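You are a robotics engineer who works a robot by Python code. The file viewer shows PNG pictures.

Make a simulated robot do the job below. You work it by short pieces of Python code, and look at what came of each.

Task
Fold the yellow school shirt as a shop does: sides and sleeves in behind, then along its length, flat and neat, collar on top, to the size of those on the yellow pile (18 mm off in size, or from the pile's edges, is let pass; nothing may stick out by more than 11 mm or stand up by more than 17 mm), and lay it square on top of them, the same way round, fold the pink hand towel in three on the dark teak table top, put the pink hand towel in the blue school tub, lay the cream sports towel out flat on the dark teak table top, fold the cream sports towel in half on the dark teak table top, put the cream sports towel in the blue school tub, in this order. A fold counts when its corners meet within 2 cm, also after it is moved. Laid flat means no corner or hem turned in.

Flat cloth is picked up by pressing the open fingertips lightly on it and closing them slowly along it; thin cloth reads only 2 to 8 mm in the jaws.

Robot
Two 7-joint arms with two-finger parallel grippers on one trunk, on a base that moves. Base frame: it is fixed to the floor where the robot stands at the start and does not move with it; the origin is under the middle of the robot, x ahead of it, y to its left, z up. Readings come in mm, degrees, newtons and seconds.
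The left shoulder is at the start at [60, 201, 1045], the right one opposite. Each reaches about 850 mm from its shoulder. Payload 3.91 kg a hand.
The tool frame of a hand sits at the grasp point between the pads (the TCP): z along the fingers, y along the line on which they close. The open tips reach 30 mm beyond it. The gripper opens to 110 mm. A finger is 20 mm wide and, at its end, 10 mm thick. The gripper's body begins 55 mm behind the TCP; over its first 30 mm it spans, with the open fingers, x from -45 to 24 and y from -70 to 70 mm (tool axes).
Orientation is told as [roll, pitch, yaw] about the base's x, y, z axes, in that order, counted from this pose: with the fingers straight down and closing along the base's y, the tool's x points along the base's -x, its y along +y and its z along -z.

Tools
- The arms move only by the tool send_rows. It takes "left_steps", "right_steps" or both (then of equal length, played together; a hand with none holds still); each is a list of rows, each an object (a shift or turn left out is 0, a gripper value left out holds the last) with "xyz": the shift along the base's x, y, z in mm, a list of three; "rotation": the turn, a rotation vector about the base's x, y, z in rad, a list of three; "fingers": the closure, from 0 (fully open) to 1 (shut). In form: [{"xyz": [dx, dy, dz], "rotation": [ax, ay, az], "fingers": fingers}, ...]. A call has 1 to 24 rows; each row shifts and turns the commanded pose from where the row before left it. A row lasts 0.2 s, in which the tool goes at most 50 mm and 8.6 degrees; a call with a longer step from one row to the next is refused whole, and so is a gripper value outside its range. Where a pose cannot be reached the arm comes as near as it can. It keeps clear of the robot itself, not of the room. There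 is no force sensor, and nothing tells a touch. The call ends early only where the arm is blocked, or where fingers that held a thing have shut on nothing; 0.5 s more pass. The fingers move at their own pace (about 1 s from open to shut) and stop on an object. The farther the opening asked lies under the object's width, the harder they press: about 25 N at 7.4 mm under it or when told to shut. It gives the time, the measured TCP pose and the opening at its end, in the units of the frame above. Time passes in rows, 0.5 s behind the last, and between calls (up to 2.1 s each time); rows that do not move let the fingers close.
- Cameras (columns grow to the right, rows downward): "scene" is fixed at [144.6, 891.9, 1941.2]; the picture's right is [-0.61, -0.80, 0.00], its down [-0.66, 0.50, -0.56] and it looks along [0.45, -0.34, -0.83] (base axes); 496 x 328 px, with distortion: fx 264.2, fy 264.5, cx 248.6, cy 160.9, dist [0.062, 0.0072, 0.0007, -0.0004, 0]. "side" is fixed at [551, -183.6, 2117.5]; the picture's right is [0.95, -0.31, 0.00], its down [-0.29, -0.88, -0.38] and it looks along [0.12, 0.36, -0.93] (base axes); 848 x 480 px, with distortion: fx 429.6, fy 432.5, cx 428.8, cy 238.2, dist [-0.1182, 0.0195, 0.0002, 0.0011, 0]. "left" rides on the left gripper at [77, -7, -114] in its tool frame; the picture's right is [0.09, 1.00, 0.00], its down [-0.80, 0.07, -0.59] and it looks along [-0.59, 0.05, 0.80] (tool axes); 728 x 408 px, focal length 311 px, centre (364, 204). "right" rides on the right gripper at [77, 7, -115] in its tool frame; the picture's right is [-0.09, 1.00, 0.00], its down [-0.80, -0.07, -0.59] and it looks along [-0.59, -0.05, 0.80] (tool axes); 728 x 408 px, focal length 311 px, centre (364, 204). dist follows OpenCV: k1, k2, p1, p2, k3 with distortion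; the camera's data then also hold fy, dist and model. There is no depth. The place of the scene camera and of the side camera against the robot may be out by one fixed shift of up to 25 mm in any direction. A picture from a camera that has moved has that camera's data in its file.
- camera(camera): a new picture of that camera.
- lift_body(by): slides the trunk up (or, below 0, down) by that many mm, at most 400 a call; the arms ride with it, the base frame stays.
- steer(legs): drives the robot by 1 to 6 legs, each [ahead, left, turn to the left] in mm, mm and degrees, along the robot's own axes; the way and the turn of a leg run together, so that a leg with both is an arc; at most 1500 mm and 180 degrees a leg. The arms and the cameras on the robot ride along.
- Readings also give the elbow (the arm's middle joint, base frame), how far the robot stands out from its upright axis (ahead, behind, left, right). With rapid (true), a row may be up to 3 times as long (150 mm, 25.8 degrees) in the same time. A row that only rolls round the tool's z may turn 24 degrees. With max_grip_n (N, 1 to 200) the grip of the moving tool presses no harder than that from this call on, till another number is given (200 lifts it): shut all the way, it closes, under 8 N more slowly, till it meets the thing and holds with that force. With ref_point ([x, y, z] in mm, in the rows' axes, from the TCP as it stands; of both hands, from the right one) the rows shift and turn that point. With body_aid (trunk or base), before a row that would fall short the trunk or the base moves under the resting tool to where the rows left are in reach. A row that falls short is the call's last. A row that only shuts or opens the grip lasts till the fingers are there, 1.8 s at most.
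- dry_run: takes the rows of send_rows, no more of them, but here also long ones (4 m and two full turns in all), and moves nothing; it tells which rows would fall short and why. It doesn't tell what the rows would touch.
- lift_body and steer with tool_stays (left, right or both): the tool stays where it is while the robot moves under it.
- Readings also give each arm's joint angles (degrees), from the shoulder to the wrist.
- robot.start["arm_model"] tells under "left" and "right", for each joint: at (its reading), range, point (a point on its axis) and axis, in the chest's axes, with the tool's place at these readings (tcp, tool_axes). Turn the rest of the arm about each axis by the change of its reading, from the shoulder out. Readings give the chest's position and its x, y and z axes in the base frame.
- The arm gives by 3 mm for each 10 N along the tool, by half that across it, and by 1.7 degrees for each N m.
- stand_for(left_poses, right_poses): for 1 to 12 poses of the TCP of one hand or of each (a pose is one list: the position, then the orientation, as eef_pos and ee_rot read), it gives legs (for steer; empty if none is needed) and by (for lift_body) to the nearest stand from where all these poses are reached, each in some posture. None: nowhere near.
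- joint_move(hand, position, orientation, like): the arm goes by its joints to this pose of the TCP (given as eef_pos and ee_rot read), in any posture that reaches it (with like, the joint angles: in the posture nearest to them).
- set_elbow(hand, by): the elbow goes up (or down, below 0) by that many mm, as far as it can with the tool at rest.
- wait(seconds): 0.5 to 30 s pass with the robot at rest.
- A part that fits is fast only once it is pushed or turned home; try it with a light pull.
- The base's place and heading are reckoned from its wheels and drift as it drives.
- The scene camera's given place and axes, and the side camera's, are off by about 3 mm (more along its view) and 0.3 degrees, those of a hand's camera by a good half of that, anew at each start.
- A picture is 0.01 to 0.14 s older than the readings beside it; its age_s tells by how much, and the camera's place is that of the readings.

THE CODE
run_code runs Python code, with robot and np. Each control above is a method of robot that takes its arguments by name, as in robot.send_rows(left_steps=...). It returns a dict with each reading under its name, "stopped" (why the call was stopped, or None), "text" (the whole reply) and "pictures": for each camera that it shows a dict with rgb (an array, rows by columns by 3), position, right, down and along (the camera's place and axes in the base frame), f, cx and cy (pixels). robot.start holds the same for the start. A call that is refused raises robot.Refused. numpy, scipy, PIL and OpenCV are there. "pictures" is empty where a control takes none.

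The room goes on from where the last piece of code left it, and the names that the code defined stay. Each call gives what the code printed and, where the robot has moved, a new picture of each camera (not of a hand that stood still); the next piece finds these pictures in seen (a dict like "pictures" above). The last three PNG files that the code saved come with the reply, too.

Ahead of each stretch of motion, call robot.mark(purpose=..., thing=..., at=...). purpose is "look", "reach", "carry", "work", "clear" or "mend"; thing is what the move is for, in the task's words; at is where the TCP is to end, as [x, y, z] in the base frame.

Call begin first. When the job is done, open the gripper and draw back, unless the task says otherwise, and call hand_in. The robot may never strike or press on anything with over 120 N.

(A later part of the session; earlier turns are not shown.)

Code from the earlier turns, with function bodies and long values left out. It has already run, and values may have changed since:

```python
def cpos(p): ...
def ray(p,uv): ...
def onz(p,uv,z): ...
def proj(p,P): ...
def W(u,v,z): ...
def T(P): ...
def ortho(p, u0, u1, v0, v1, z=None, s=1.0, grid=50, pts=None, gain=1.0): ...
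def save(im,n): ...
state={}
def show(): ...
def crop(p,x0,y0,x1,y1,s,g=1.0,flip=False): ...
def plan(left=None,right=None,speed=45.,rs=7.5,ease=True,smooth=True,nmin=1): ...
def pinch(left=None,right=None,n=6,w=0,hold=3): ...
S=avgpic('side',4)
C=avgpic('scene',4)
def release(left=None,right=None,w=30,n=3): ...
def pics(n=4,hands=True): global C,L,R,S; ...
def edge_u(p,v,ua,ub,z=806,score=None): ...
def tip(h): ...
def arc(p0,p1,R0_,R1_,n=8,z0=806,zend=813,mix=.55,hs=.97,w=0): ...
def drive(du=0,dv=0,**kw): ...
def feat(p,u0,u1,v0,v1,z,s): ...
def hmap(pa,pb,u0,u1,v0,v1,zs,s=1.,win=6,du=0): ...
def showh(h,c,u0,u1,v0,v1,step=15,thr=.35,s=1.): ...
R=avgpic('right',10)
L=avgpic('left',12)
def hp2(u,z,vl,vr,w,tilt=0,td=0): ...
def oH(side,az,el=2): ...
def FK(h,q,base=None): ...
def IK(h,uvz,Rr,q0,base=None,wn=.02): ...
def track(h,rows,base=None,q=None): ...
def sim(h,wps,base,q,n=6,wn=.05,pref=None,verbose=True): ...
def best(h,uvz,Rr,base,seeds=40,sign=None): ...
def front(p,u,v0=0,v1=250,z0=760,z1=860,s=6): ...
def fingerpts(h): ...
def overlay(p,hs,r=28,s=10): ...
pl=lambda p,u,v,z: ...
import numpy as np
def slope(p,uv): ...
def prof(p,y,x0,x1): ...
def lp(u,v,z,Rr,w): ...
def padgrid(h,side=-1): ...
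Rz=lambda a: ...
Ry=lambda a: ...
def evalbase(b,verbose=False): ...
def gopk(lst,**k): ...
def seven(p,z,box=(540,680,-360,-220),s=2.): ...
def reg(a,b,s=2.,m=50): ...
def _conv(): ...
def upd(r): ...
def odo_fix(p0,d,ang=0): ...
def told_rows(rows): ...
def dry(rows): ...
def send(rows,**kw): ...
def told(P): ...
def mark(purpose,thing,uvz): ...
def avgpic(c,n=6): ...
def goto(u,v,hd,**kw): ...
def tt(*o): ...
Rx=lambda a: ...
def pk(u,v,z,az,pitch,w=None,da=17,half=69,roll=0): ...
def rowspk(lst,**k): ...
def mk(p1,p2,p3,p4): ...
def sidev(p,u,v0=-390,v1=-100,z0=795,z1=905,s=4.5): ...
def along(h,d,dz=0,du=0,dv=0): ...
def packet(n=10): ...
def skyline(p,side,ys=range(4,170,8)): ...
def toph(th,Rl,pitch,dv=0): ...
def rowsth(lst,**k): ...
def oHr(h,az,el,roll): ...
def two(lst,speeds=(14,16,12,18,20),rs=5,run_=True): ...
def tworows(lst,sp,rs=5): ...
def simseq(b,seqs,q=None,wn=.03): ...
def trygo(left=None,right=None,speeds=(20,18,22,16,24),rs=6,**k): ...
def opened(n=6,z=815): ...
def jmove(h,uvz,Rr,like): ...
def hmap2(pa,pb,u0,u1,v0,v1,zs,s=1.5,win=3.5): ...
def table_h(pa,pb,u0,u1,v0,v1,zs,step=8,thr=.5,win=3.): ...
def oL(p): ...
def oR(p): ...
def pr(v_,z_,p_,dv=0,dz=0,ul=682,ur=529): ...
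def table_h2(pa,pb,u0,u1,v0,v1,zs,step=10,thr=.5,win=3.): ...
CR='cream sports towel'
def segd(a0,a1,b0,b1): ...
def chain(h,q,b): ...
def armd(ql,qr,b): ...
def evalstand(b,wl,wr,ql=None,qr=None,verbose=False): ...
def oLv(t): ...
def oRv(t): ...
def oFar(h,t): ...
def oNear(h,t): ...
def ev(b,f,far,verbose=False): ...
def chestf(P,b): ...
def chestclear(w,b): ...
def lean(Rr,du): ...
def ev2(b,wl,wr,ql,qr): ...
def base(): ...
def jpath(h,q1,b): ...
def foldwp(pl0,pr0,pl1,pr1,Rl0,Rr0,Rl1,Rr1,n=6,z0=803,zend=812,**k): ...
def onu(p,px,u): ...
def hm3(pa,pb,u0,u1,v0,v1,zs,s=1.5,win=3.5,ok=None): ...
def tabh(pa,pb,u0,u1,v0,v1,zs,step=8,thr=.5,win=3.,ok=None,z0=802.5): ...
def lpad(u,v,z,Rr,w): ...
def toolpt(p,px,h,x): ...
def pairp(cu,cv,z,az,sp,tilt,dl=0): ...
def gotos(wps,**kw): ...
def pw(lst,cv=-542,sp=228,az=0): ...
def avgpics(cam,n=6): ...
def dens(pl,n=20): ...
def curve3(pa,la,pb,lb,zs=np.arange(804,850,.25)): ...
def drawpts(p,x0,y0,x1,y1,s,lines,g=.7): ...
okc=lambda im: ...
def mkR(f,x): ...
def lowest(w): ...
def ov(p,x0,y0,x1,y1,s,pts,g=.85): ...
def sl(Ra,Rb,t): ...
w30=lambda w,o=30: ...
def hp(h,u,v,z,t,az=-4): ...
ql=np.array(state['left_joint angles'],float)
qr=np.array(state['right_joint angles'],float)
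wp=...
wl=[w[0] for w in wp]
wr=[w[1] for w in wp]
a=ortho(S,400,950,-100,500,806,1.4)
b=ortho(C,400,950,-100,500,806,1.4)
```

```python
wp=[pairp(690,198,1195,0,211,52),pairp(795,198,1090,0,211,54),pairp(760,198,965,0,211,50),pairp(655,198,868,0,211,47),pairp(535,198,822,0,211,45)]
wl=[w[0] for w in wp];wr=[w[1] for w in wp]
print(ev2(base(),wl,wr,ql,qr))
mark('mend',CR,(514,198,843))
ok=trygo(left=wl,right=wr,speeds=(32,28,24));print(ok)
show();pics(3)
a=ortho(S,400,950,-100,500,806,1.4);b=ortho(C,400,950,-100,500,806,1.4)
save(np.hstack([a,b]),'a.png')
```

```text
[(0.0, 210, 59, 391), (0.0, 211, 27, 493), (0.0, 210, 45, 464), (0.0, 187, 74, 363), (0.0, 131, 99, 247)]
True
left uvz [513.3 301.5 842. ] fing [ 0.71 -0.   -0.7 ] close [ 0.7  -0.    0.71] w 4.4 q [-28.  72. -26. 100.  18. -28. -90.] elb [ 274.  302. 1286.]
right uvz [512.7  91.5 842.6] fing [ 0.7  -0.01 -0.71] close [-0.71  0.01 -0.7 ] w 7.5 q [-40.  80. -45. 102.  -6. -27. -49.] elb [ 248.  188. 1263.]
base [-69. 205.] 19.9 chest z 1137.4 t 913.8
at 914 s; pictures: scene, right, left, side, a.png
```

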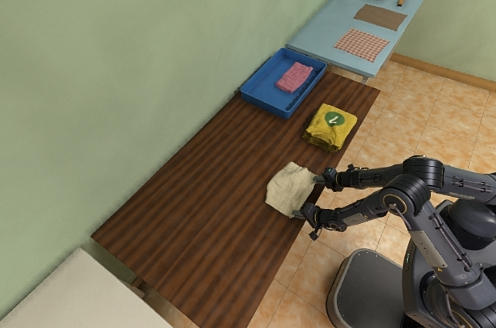

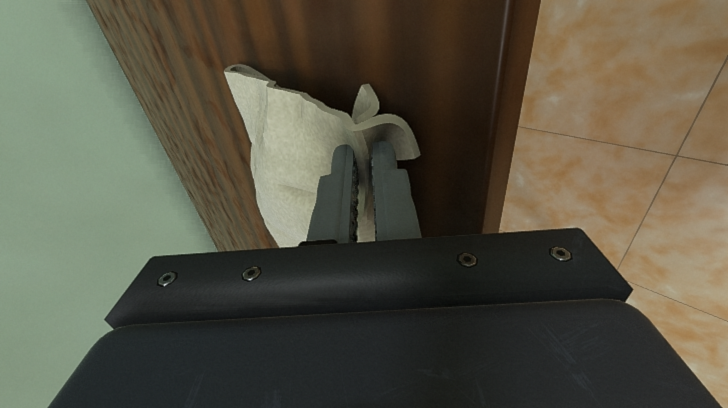

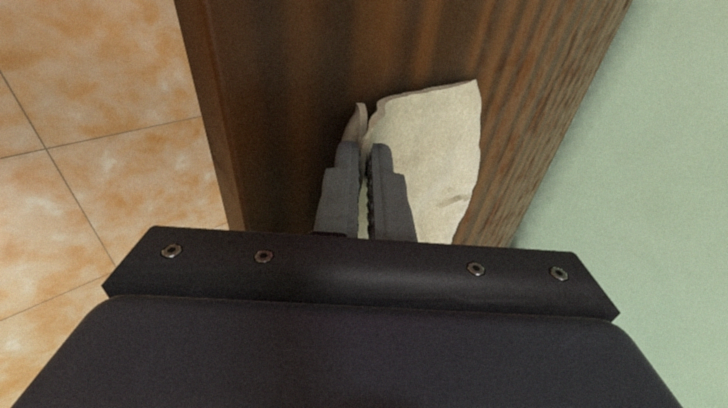

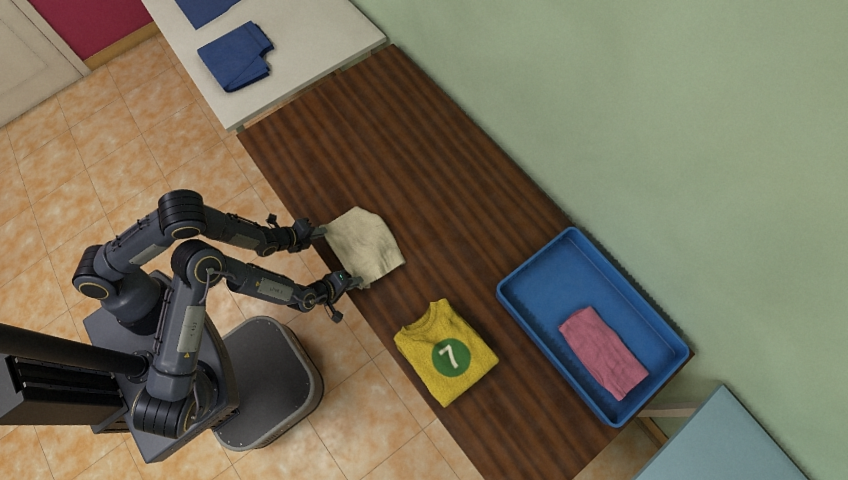

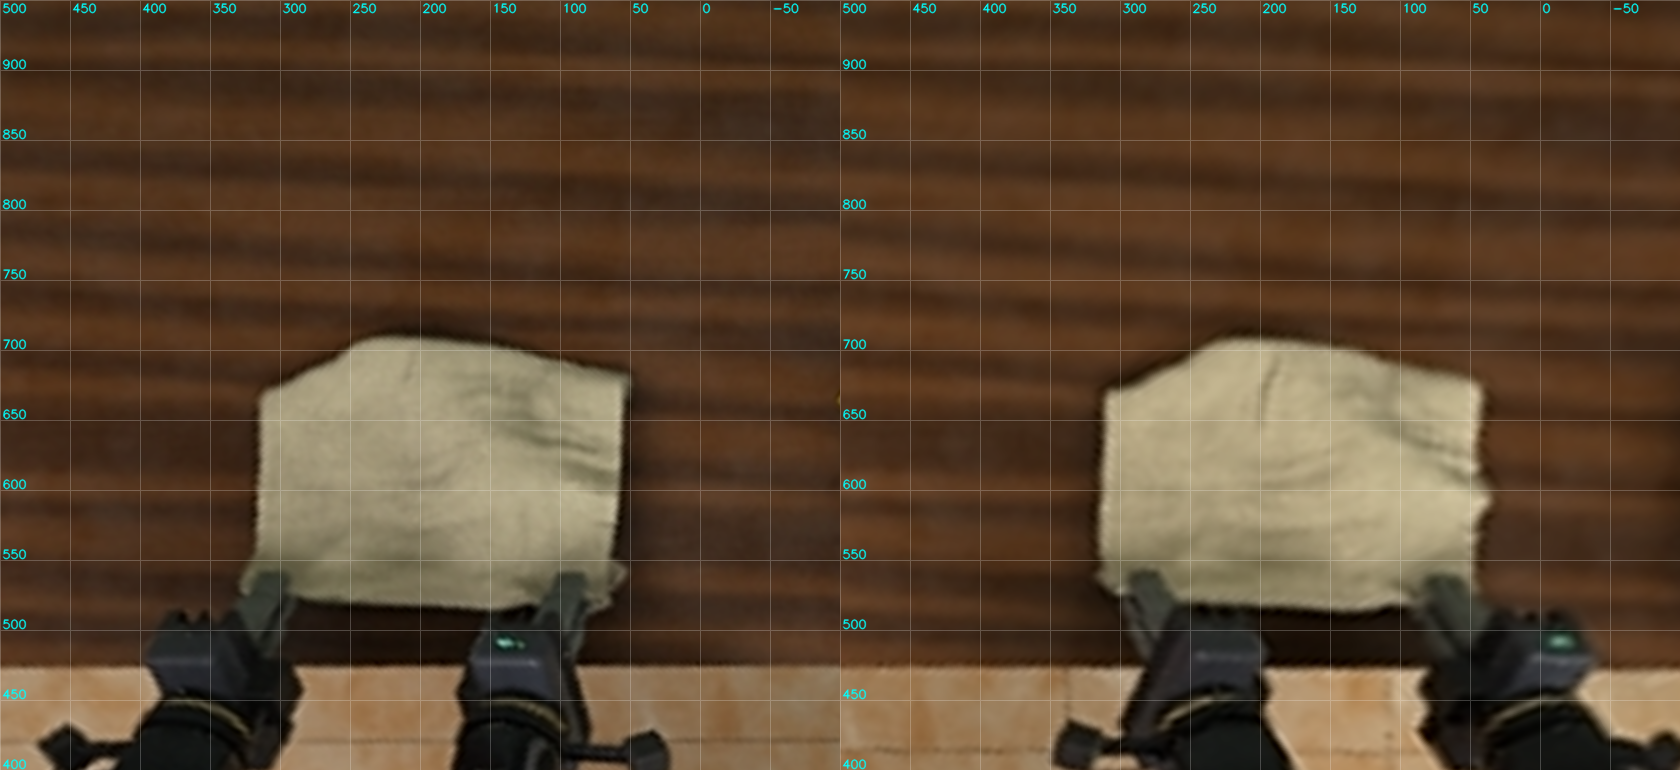

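```python
a=crop(R,290,50,470,230,5,.7);b=crop(L,280,50,460,230,5,.7)
save(np.hstack([b,a]),'a.png')
a=ortho(L,440,720,200,400,804,3.5,20,gain=1.3);b=ortho(R,440,720,0,200,804,3.5,20,gain=1.3)
save(np.hstack([a,b]),'b.png')
```

```text
at 914 s; pictures: a.png, b.png
```

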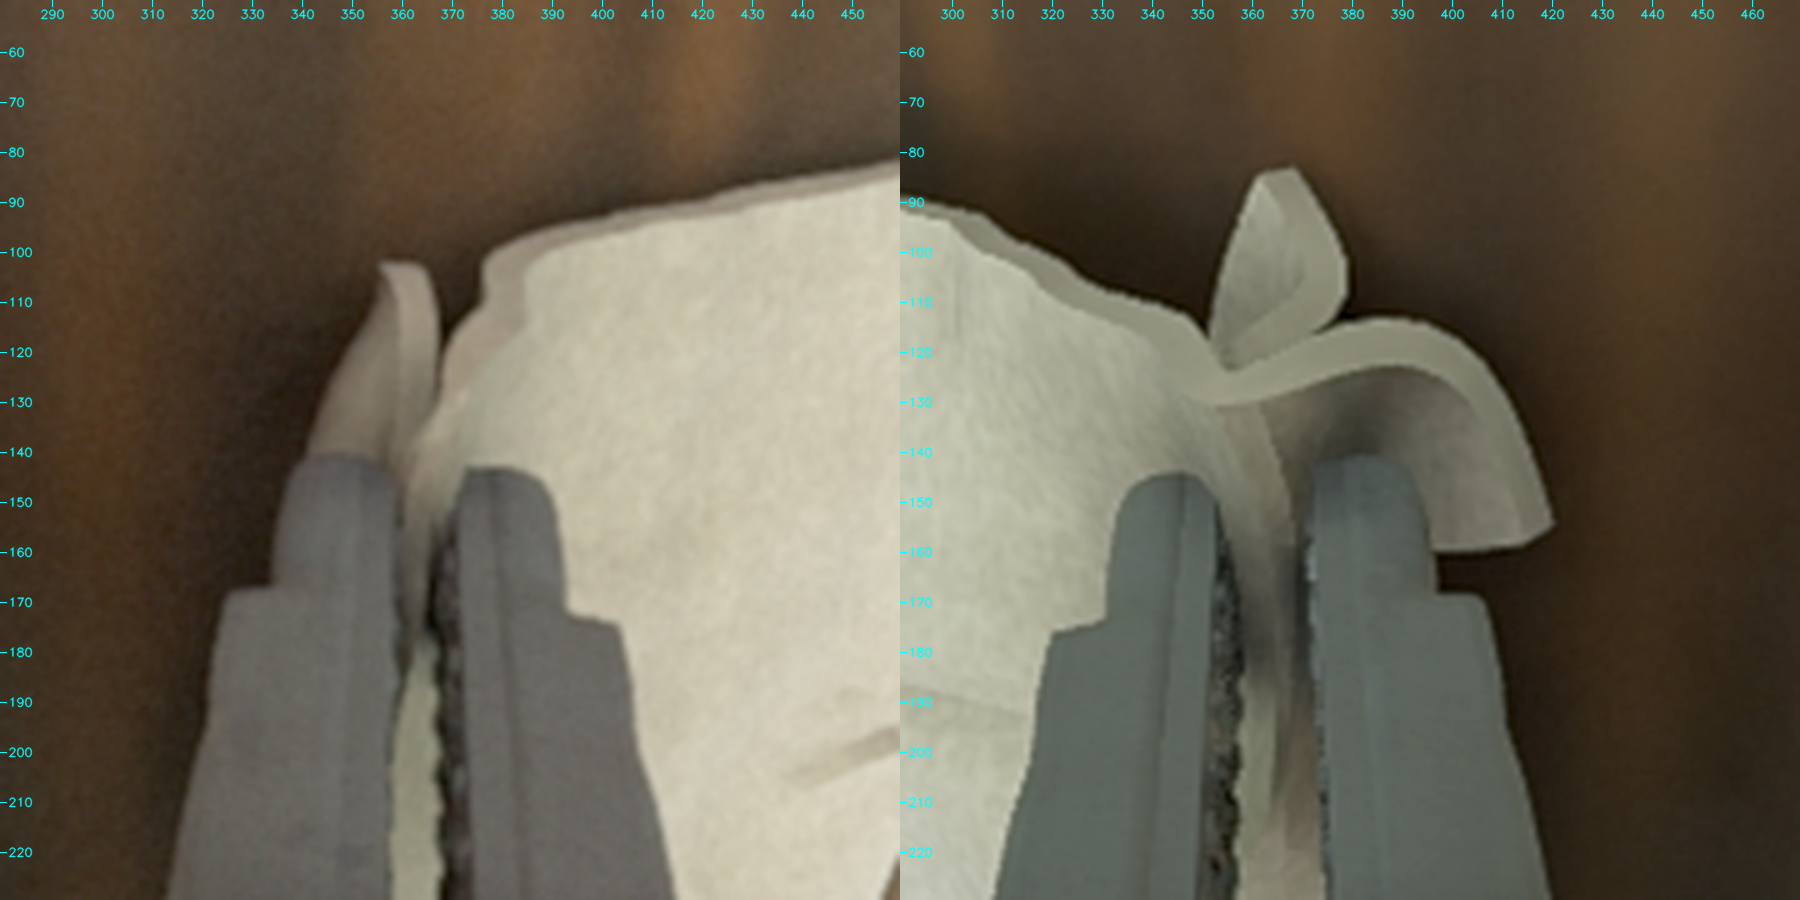

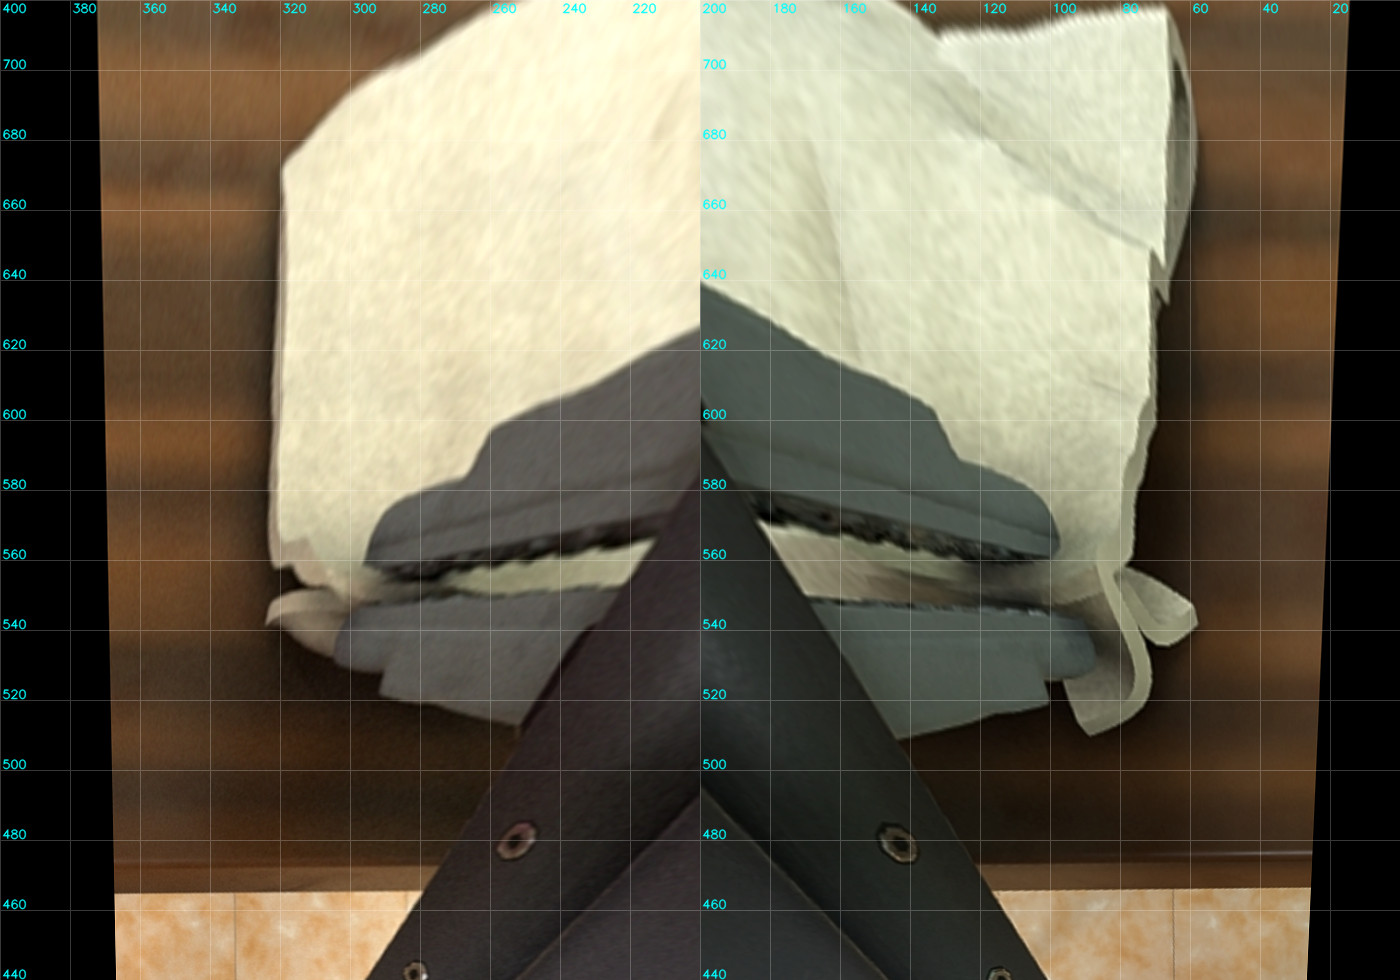

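```python
mark('mend',CR,(505,88,870))
send(release(right=(2,0,7),w=30,n=3))
print(trygo(right=[w30(hp('right',512,92,833,42,0)),w30(hp('right',508,88,850,25,0),34),w30(hp('right',520,85,852,12,0),34)],speeds=(14,12,16),rs=6))
show();pics(3)
a=ortho(S,440,740,0,340,806,2.6,20);b=ortho(R,440,740,0,200,804,2.6,20,gain=1.3)
save(np.hstack([a,b]),'b.png')
```

```text
True
left uvz [513.1 300.7 842.4] fing [ 0.71 -0.   -0.7 ] close [ 0.7  -0.    0.71] w 4.4 q [-28.  72. -26. 100.  18. -28. -90.] elb [ 274.  301. 1287.]
right uvz [512.4  83.1 880. ] fing [ 0.2  -0.02 -0.98] close [-0.98  0.01 -0.2 ] w 33.5 q [-15.  60. -13.  83. -23.  30. -62.] elb [ 276.   20. 1319.]
base [-69. 205.] 19.9 chest z 1137.5 t 917.1
at 917 s; pictures: scene, right, side, b.png
```

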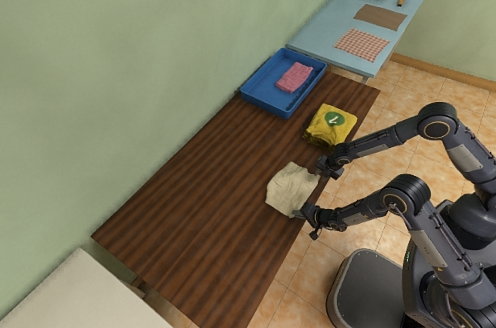

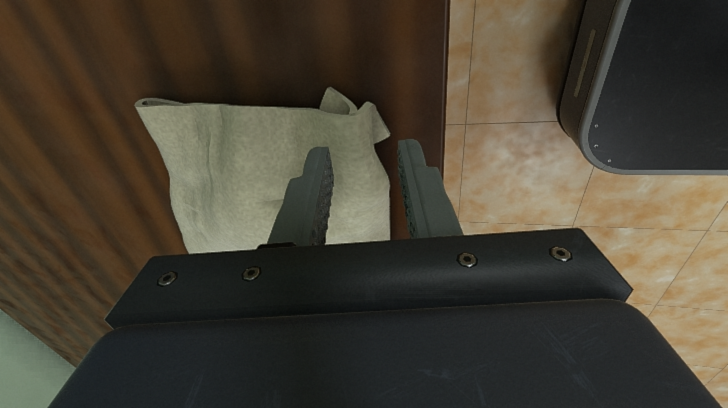

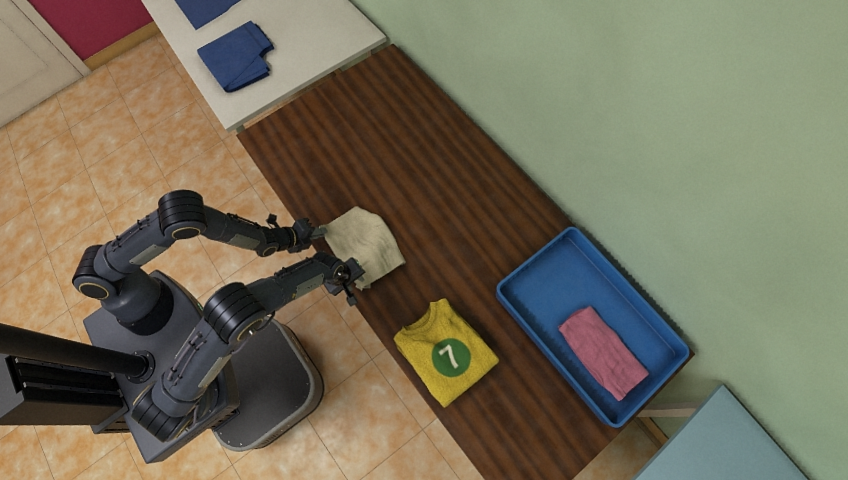

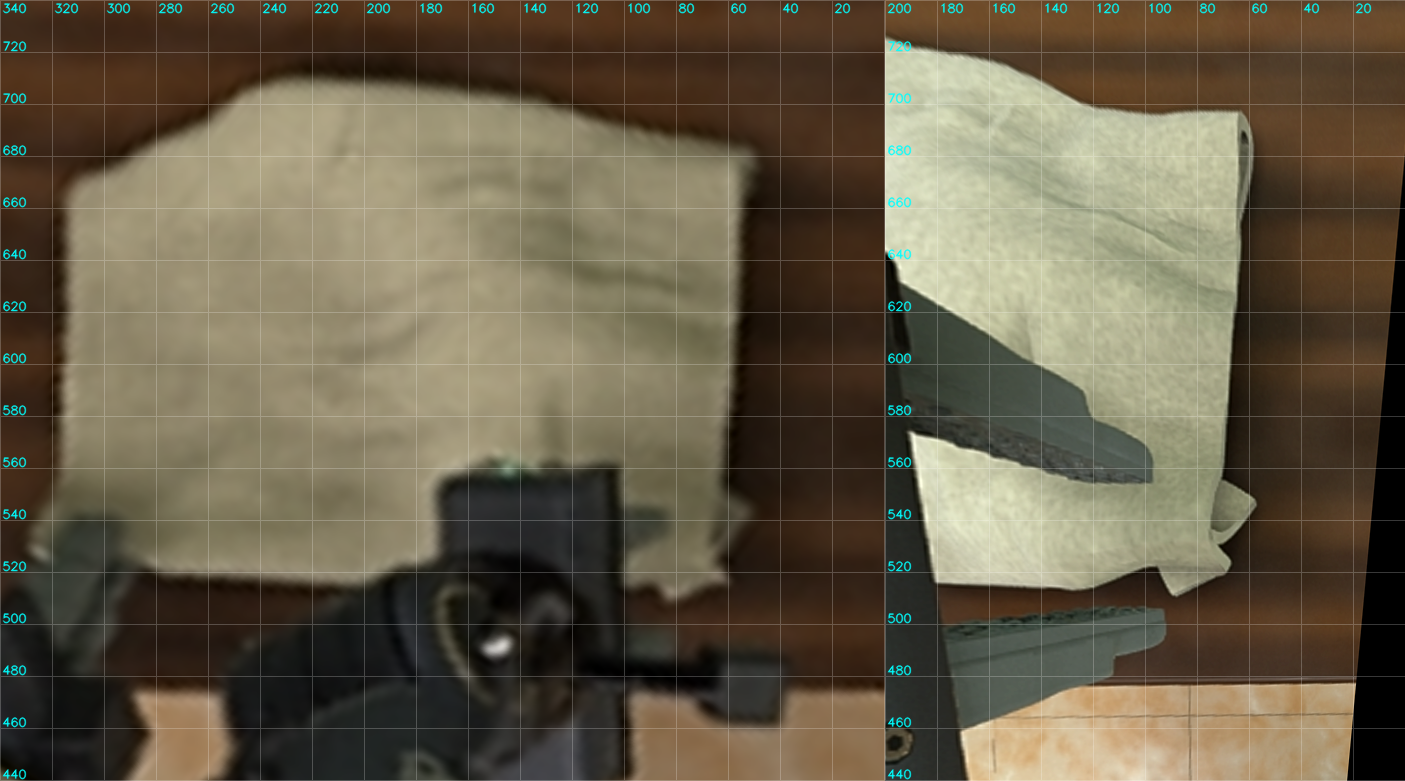

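```python
a=crop(R,290,70,420,190,8,.75)
b=crop(S,335,262,385,302,16,.8)
b=np.vstack([b,np.zeros((a.shape[0]-b.shape[0],b.shape[1],3),np.uint8)])
save(np.hstack([a,b]),'a.png')
print(T(cpos(R)))
for nm,pr,ps in(('bottom corner',(332,87),(369,288)),('top tip',(390,135),(360,290)),):
    print(nm,tt((R,pr),(S,ps)))
```

```text
[481.71   7.81 991.3 ]
bottom corner (array([540.7,  52. , 814.1]), [2.9, 2.9])
top tip (array([504.7,  45.7, 886.3]), [10.1, 10.1])
at 917 s; pictures: a.png
```

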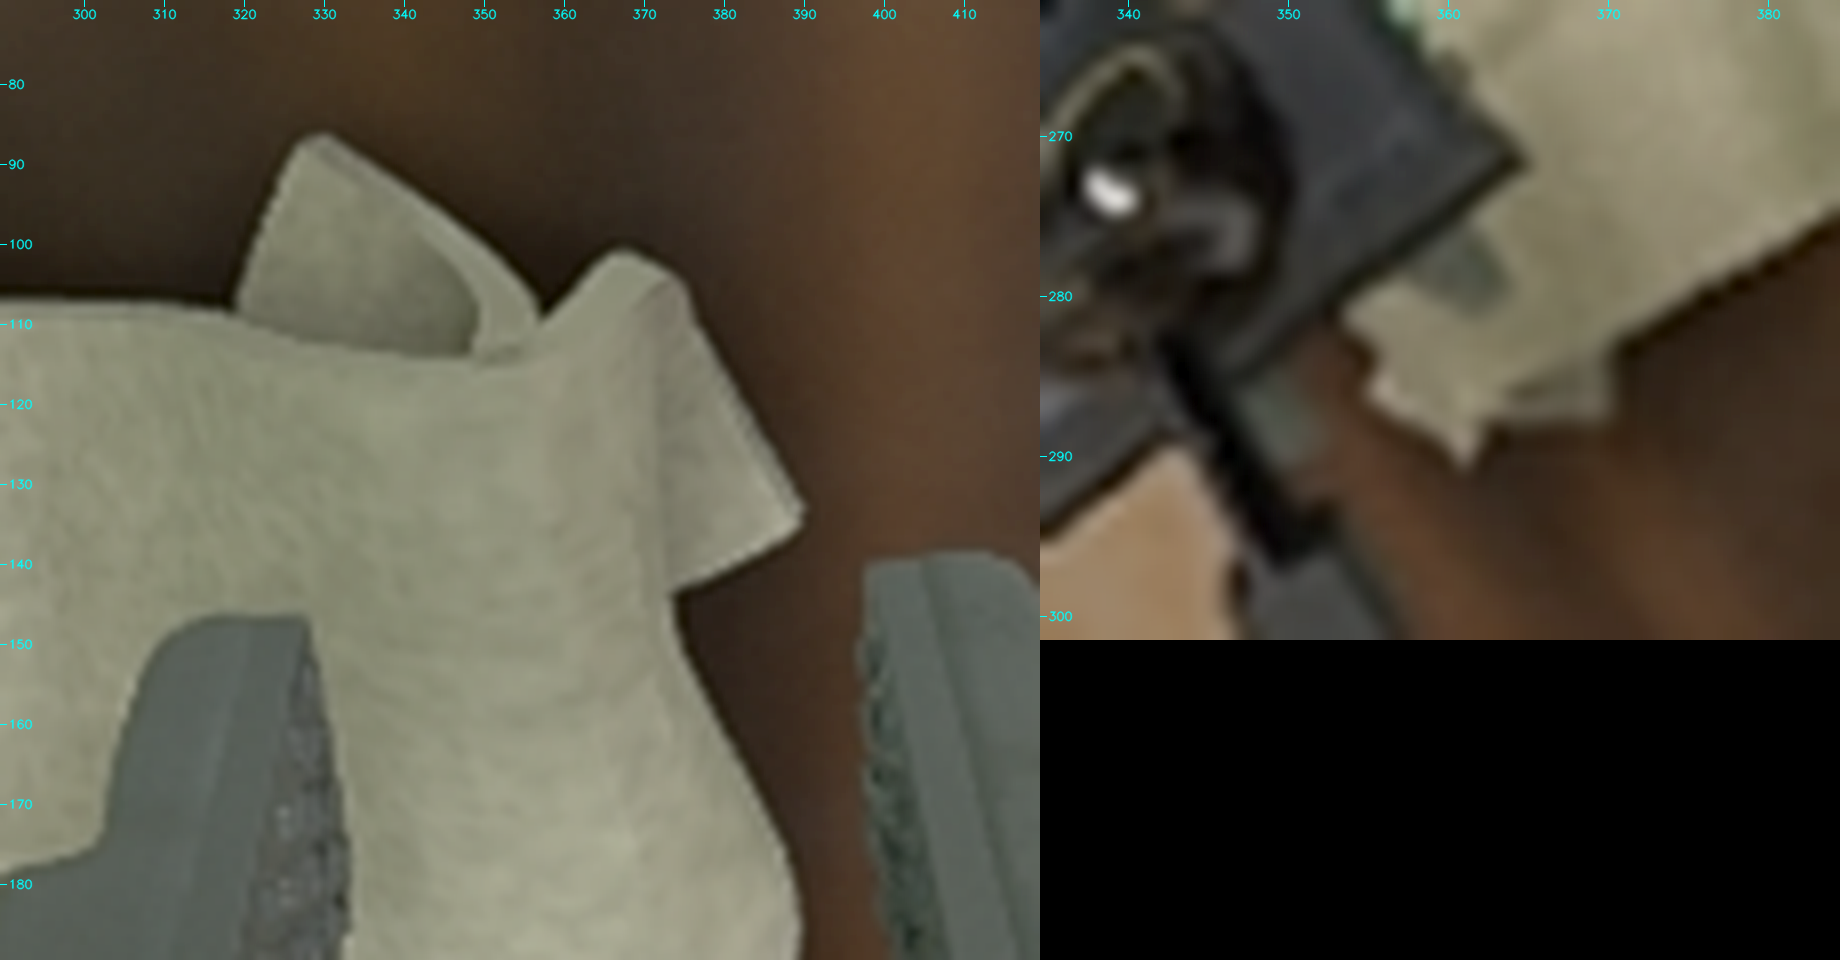

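```python
for nm,pr,ps in(('bottom corner',(329,86),(370,287.5)),('top tip',(390,134),(355,286)),('top kink',(368,101),(361,290.3)),('notch',(373,144),(355.8,283.3)),('notch2',(357,110),(362.5,287.5)),('notch3',(319,108),(370.5,283.3)),('far corner',(136,102),(405,262))):
    print(nm,tt((R,pr),(S,ps)))
print(proj(S,np.array([W(*toolpt('right',0,y,30)) for y in(-17,17)])) if False else '')
b=crop(C,285,155,335,225,12,.8);c=crop(L,250,40,500,240,4.2,.7)
save(np.hstack([b,c]),'a.png')
```

```text
bottom corner (array([544.5,  53.1, 808.2]), [2.7, 2.7])
top tip (array([507.9,  77.9, 826.8]), [1.3, 1.3])
top kink (array([515.3,  53.2, 838.9]), [2.7, 2.7])
notch (array([514.8,  78.1, 840.5]), [0.4, 0.4])
notch2 (array([524.1,  60.5, 830.1]), [2.8, 2.8])
notch3 (array([552.7,  63.8, 810.9]), [4.0, 4.0])
far corner (array([679.7,  53.2, 815.1]), [4.7, 4.7])

at 917 s; pictures: a.png
```

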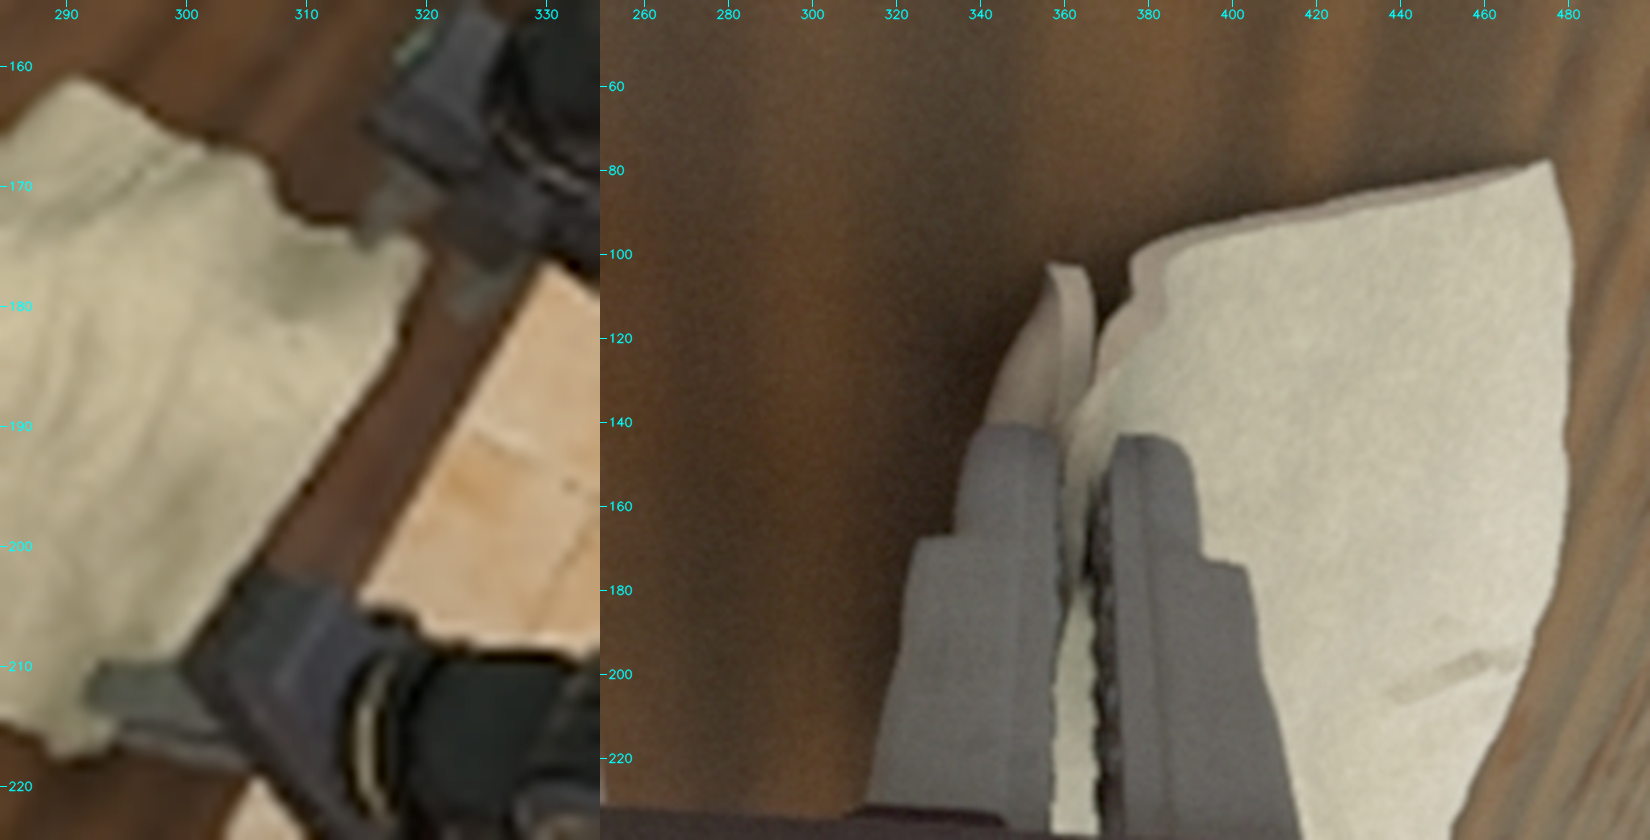

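```python
mark('mend',CR,(505,95,850))
print(trygo(right=[w30(hp('right',510,94,843,27,0),34),w30(hp('right',520,96,825,30,0),32)],speeds=(12,10,14),rs=6))
show();pics(3)
a=crop(R,270,50,470,230,5,.7)
save(a,'a.png')
```

```text
True
left uvz [513.2 300.9 842.4] fing [ 0.71 -0.   -0.7 ] close [ 0.7  -0.    0.71] w 4.4 q [-28.  72. -26. 100.  18. -28. -90.] elb [ 274.  301. 1286.]
right uvz [503.6  95.  850. ] fing [ 0.49 -0.02 -0.87] close [-0.87  0.01 -0.49] w 33.5 q [-31.  69. -34.  97. -23.  -4. -46.] elb [ 261.  119. 1308.]
base [-69. 205.] 19.9 chest z 1137.5 t 918.8
at 919 s; pictures: scene, right, side, a.png
```

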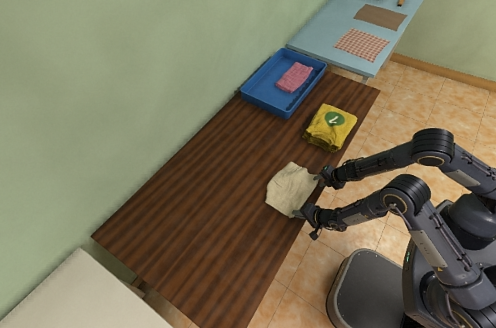

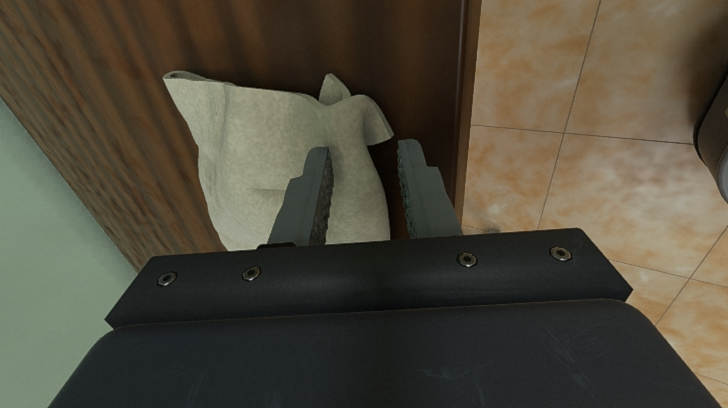

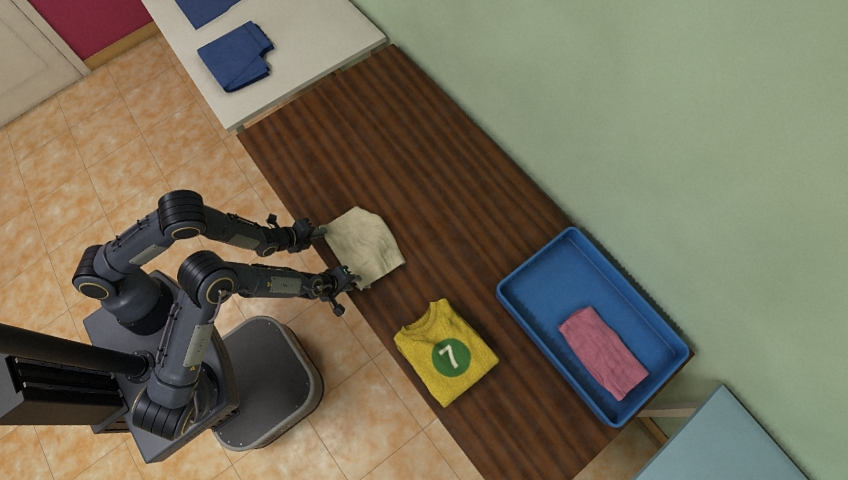

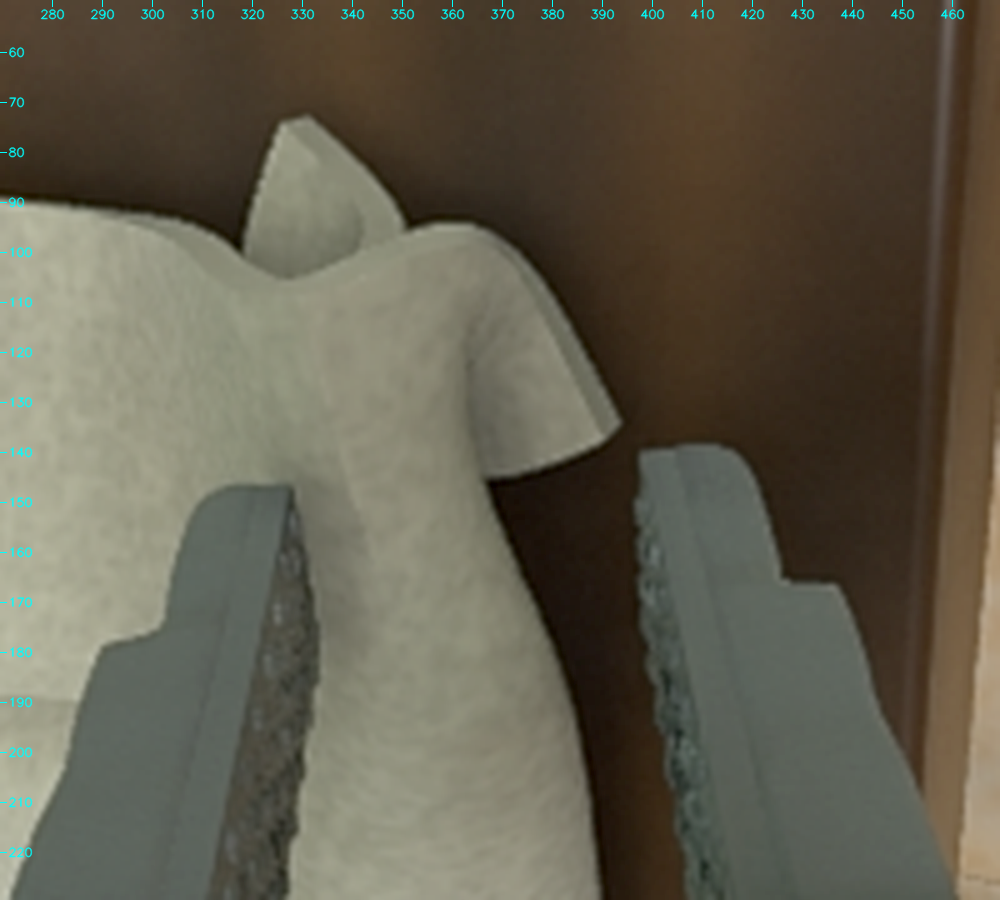

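```python
print(proj(R,np.array([W(508,78,827),W(515,53,839),W(544.5,53,808),W(514.8,78,840.5)])))
for nm,pr,ps in(('bottom corner',(329,73),(370,287.5)),('top tip',(394,134),(355,286)),('top kink',(364,94),(361,290.3))):
    print(nm,tt((R,pr),(S,ps)))
Rprev=dict(R)
# earlier rays as two points
c0=W(481.71,7.81,991.3)
def tri2(c0,P0,p,px):
    d0=(P0-c0)/np.linalg.norm(P0-c0);c1=cpos(p);d1=ray(p,px)[0];d1=d1/np.linalg.norm(d1)
    t=np.linalg.lstsq(np.c_[d0,-d1],c1-c0,rcond=None)[0];a=c0+t[0]*d0;b=c1+t[1]*d1;return T((a+b)/2).round(1),np.linalg.norm(a-b).round(1)
print(tri2(c0,W(507.9,77.9,826.8),R,(394,134)),tri2(c0,W(544.5,53.1,808.2),R,(329,73)),tri2(c0,W(515.3,53.2,838.9),R,(364,94)))
print(T(cpos(R)))
```

```text
[[375.1  134.43]
 [341.26  86.3 ]
 [326.06  66.46]
 [347.76 144.54]]
bottom corner (array([544.3,  54. , 805.5]), [2.8, 2.8])
top tip (array([509. ,  85.4, 805.3]), [1.5, 1.5])
top kink (array([516. ,  59.3, 819.6]), [2.6, 2.6])
(array([512.5,  90.4, 797.7]), np.float64(0.3)) (array([545.9,  55.6, 804.2]), np.float64(3.0)) (array([521.4,  63.2, 811.1]), np.float64(3.2))
[439.76  19.63 946.4 ]
at 919 s; pictures: none, as the robot has not moved
```

```python
for z in(808,814,820): print(z,[T(onz(R,px,z)).round() for px in((366,146),(374,170),(385,195),(389,225))])
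Rr=oH('right',0,90-20)
mark('mend',CR,(510,106,833))
print(trygo(right=[lpad(506,106,816,oH('right',0,90-24),28),lpad(506,107,805.5,Rr,25)],speeds=(8,7,9),rs=5))
c0=tip('right');tgt=np.array([519,107,804.5])
pinch(right=tuple(tgt-c0),n=5)
show();pics(3)
save(crop(R,270,50,470,230,5,.7),'a.png')
```

```text
808 [array([525.,  95., 808.]), array([522., 110., 808.]), array([516., 126., 808.]), array([514., 150., 808.])]
814 [array([522.,  92., 814.]), array([518., 106., 814.]), array([512., 122., 814.]), array([511., 144., 814.])]
820 [array([518.,  89., 820.]), array([515., 102., 820.]), array([509., 117., 820.]), array([508., 138., 820.])]
True
left uvz [513.  300.9 842.4] fing [ 0.71 -0.   -0.7 ] close [ 0.7  -0.    0.71] w 4.4 q [-28.  72. -26. 100.  18. -28. -90.] elb [ 274.  301. 1286.]
right uvz [507.7 106.4 836.8] fing [ 0.34 -0.01 -0.94] close [-0.94  0.02 -0.34] w 3.6 q [-22.  68. -21.  88. -26.  12. -51.] elb [ 282.   73. 1299.]
base [-69. 205.] 19.9 chest z 1137.5 t 922.1
at 922 s; pictures: scene, right, side, a.png
```

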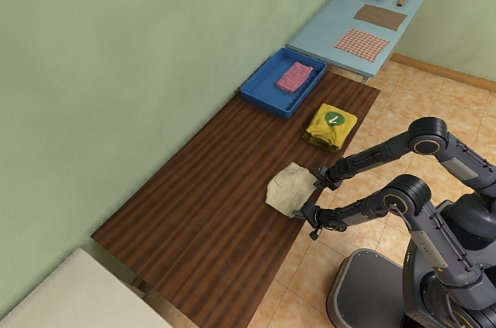

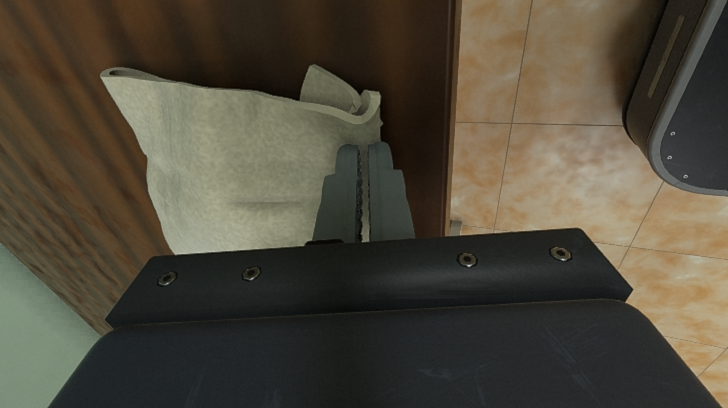

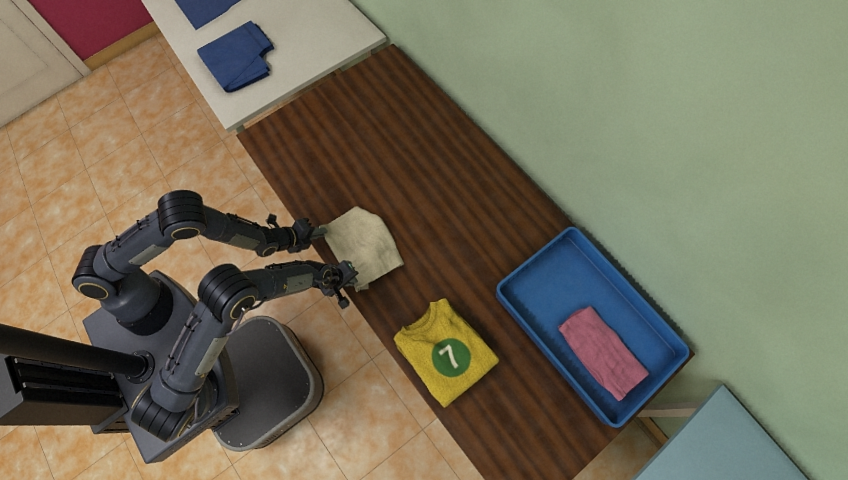

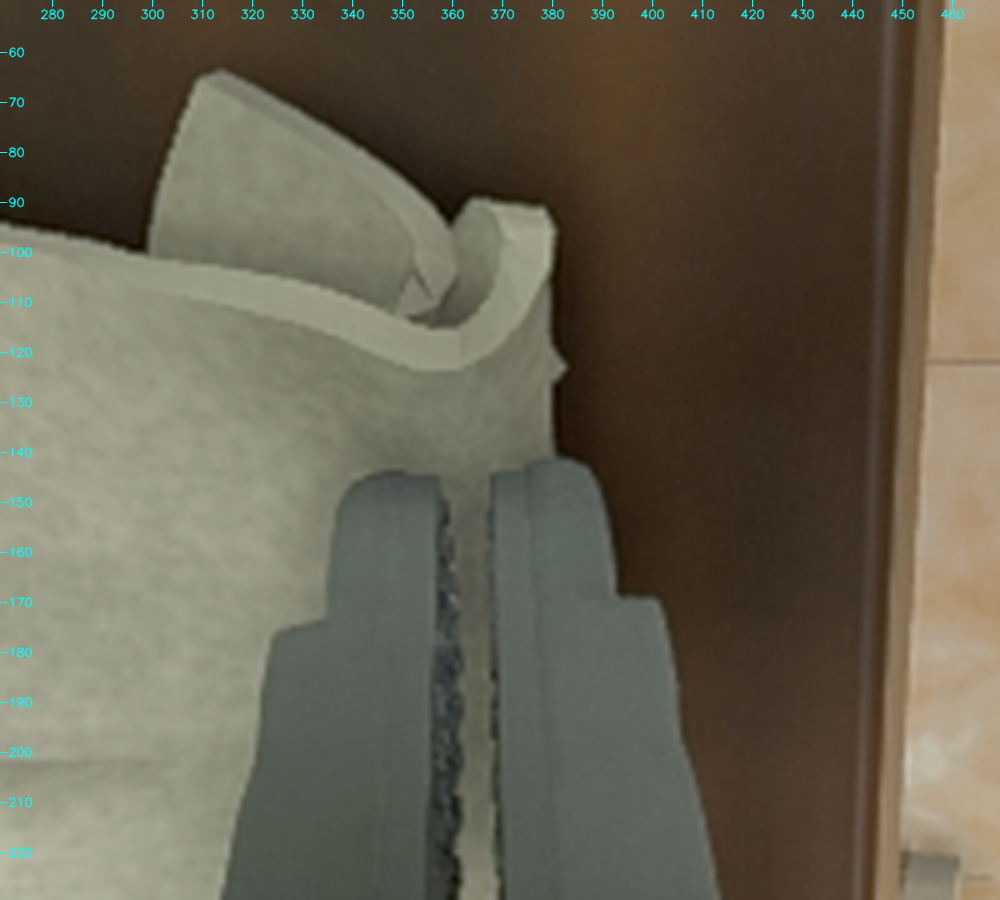

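```python
ql=np.array(state['left_joint angles'],float);qr=np.array(state['right_joint angles'],float)
w1=(hp('left',535,301,850,42,0),hp('right',528,107,845,26,0))
wp=[w1,pairp(560,204,960,0,194,38),pairp(575,204,1130,0,194,44),pairp(540,204,1290,0,194,52)]
wl=[w[0] for w in wp];wr=[w[1] for w in wp]
print(ev2(base(),wl,wr,ql,qr))
mark('mend',CR,(516,204,1308))
ok=trygo(left=wl,right=wr,speeds=(28,24,32));print(ok)
robot.wait(seconds=0.5) if False else None
show();pics(3)
a=crop(S,220,110,420,310,4,0.9)
b=crop(C,230,90,400,260,800/170,0.9)
save(np.hstack([a,b[:800]]),'a.png')
```

```text
[(0.0, 194, 91, 252), (0.0, 194, 95, 285), (0.0, 194, 88, 288), (0.0, 194, 83, 301)]
STOPPED: stopped in row 4 (right hand): the held thing left the tool; the commanded pose is now the measured one
time: 923.4
left_eef_pos: [391.5, 466.3, 914.7]
left_ee_rot: [40.7, 0.0, -69.3]
left_grip_width: 4.4
left_joint angles: [-35.0, 62.3, -31.5, 100.1, 20.3, -11.6, -91.9]
left_elbow: [121.0, 367.0, 1344.0]
right_eef_pos: [461.8, 286.5, 916.5]
right_ee_rot: [-30.5, 0.4, 109.8]
right_grip_width: 0.0
right_joint angles: [-31.7, 59.7, -30.1, 94.7, -26.9, 5.8, -47.0]
right_elbow: [200.0, 172.0, 1350.0]
left joints allow a turn about the tool's z of: [160.0, -360.0]
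right joints allow a turn about the tool's z of: [250.0, -160.0]
trunk travel left (down, up): [-582.0, 8.0]
robot x, y, heading: [-128.3, 166.1, 21.4]
stands out: [620.0, 290.0, 300.0, 300.0]
chest position: [-126.5, 169.0, 1137.4]
chest axes: [[0.9314, 0.364, -0.0027], [-0.364, 0.9314, 0.0001], [0.0025, 0.0009, 1.0]]
stopped in row 4 (right hand): the held thing left the tool; the commanded pose is now the measured one
{'left': ([8.0, -2.2, -393.8], 11.3), 'right': ([9.2, -1.2, -392.0], 21.5)}
Traceback (most recent call last):
  File "code302", line 7, in <module>
    ok=trygo(left=wl,right=wr,speeds=(28,24,32));print(ok)
  File "code141", line 5, in trygo
    if 'every row' in t: send(rows);return True
                         ~~~~^^^^^^
  File "code100", line 46, in send
    print(r['text']);print(e);globals()['cmd_old']={h:[cmd[h][0].copy(),cmd[h][1].copy()] for h in cmd};sync();raise Short()
                                                                                                               ^^^^^^^^^^^^^
Short
at 923 s; pictures: scene, right, left, side
```

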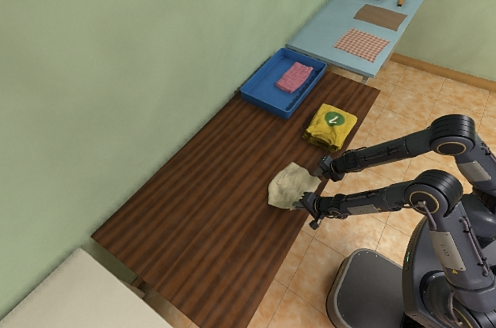

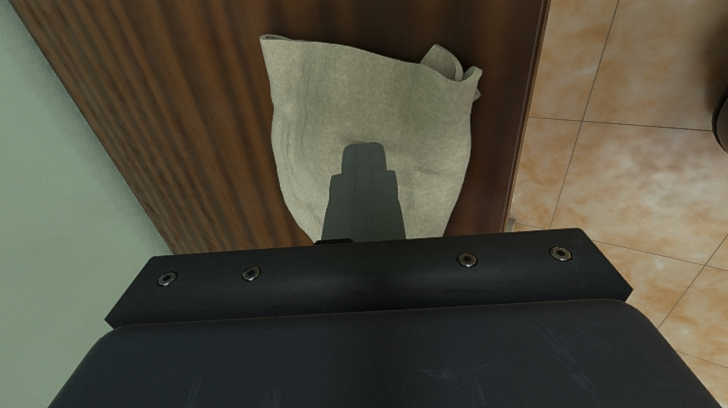

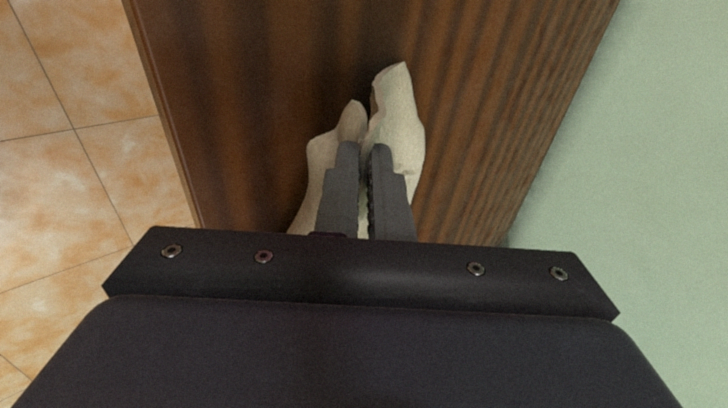

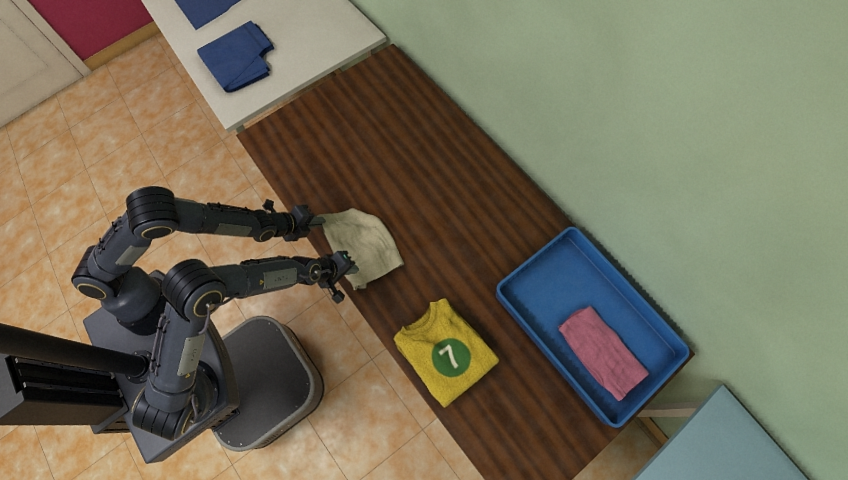

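```python
show();pics(3)
print(tip('left'),tip('right'),T(cpos(R)),T(cpos(L)))
a=crop(R,380,20,530,250,4.2,.7);b=crop(L,260,40,450,250,966/210,.7)
c=crop(C,260,155,330,220,9,.8)
save(np.hstack([b[:960],a[:960]]),'a.png')
save(np.hstack([c[:580],crop(S,310,195,415,300,580/105,.8)[:580]]),'b.png')
```

```text
left uvz [524.3 298.8 914.7] fing [ 0.65 -0.   -0.76] close [ 0.76 -0.    0.65] w 4.4 q [-35.  62. -32. 100.  20. -12. -92.] elb [ 236.  303. 1344.]
right uvz [525.6 105.8 916.5] fing [ 0.51 -0.02 -0.86] close [-0.86  0.01 -0.51] w 0.0 q [-32.  60. -30.  95. -27.   6. -47.] elb [ 240.   93. 1350.]
base [-69. 205.] 19.9 chest z 1137.4 t 923.4
[543.88 298.72 891.96] [540.79 105.33 890.65] [ 459.93   30.31 1011.8 ] [444.89 375.64 996.6 ]
at 923 s; pictures: a.png, b.png
```

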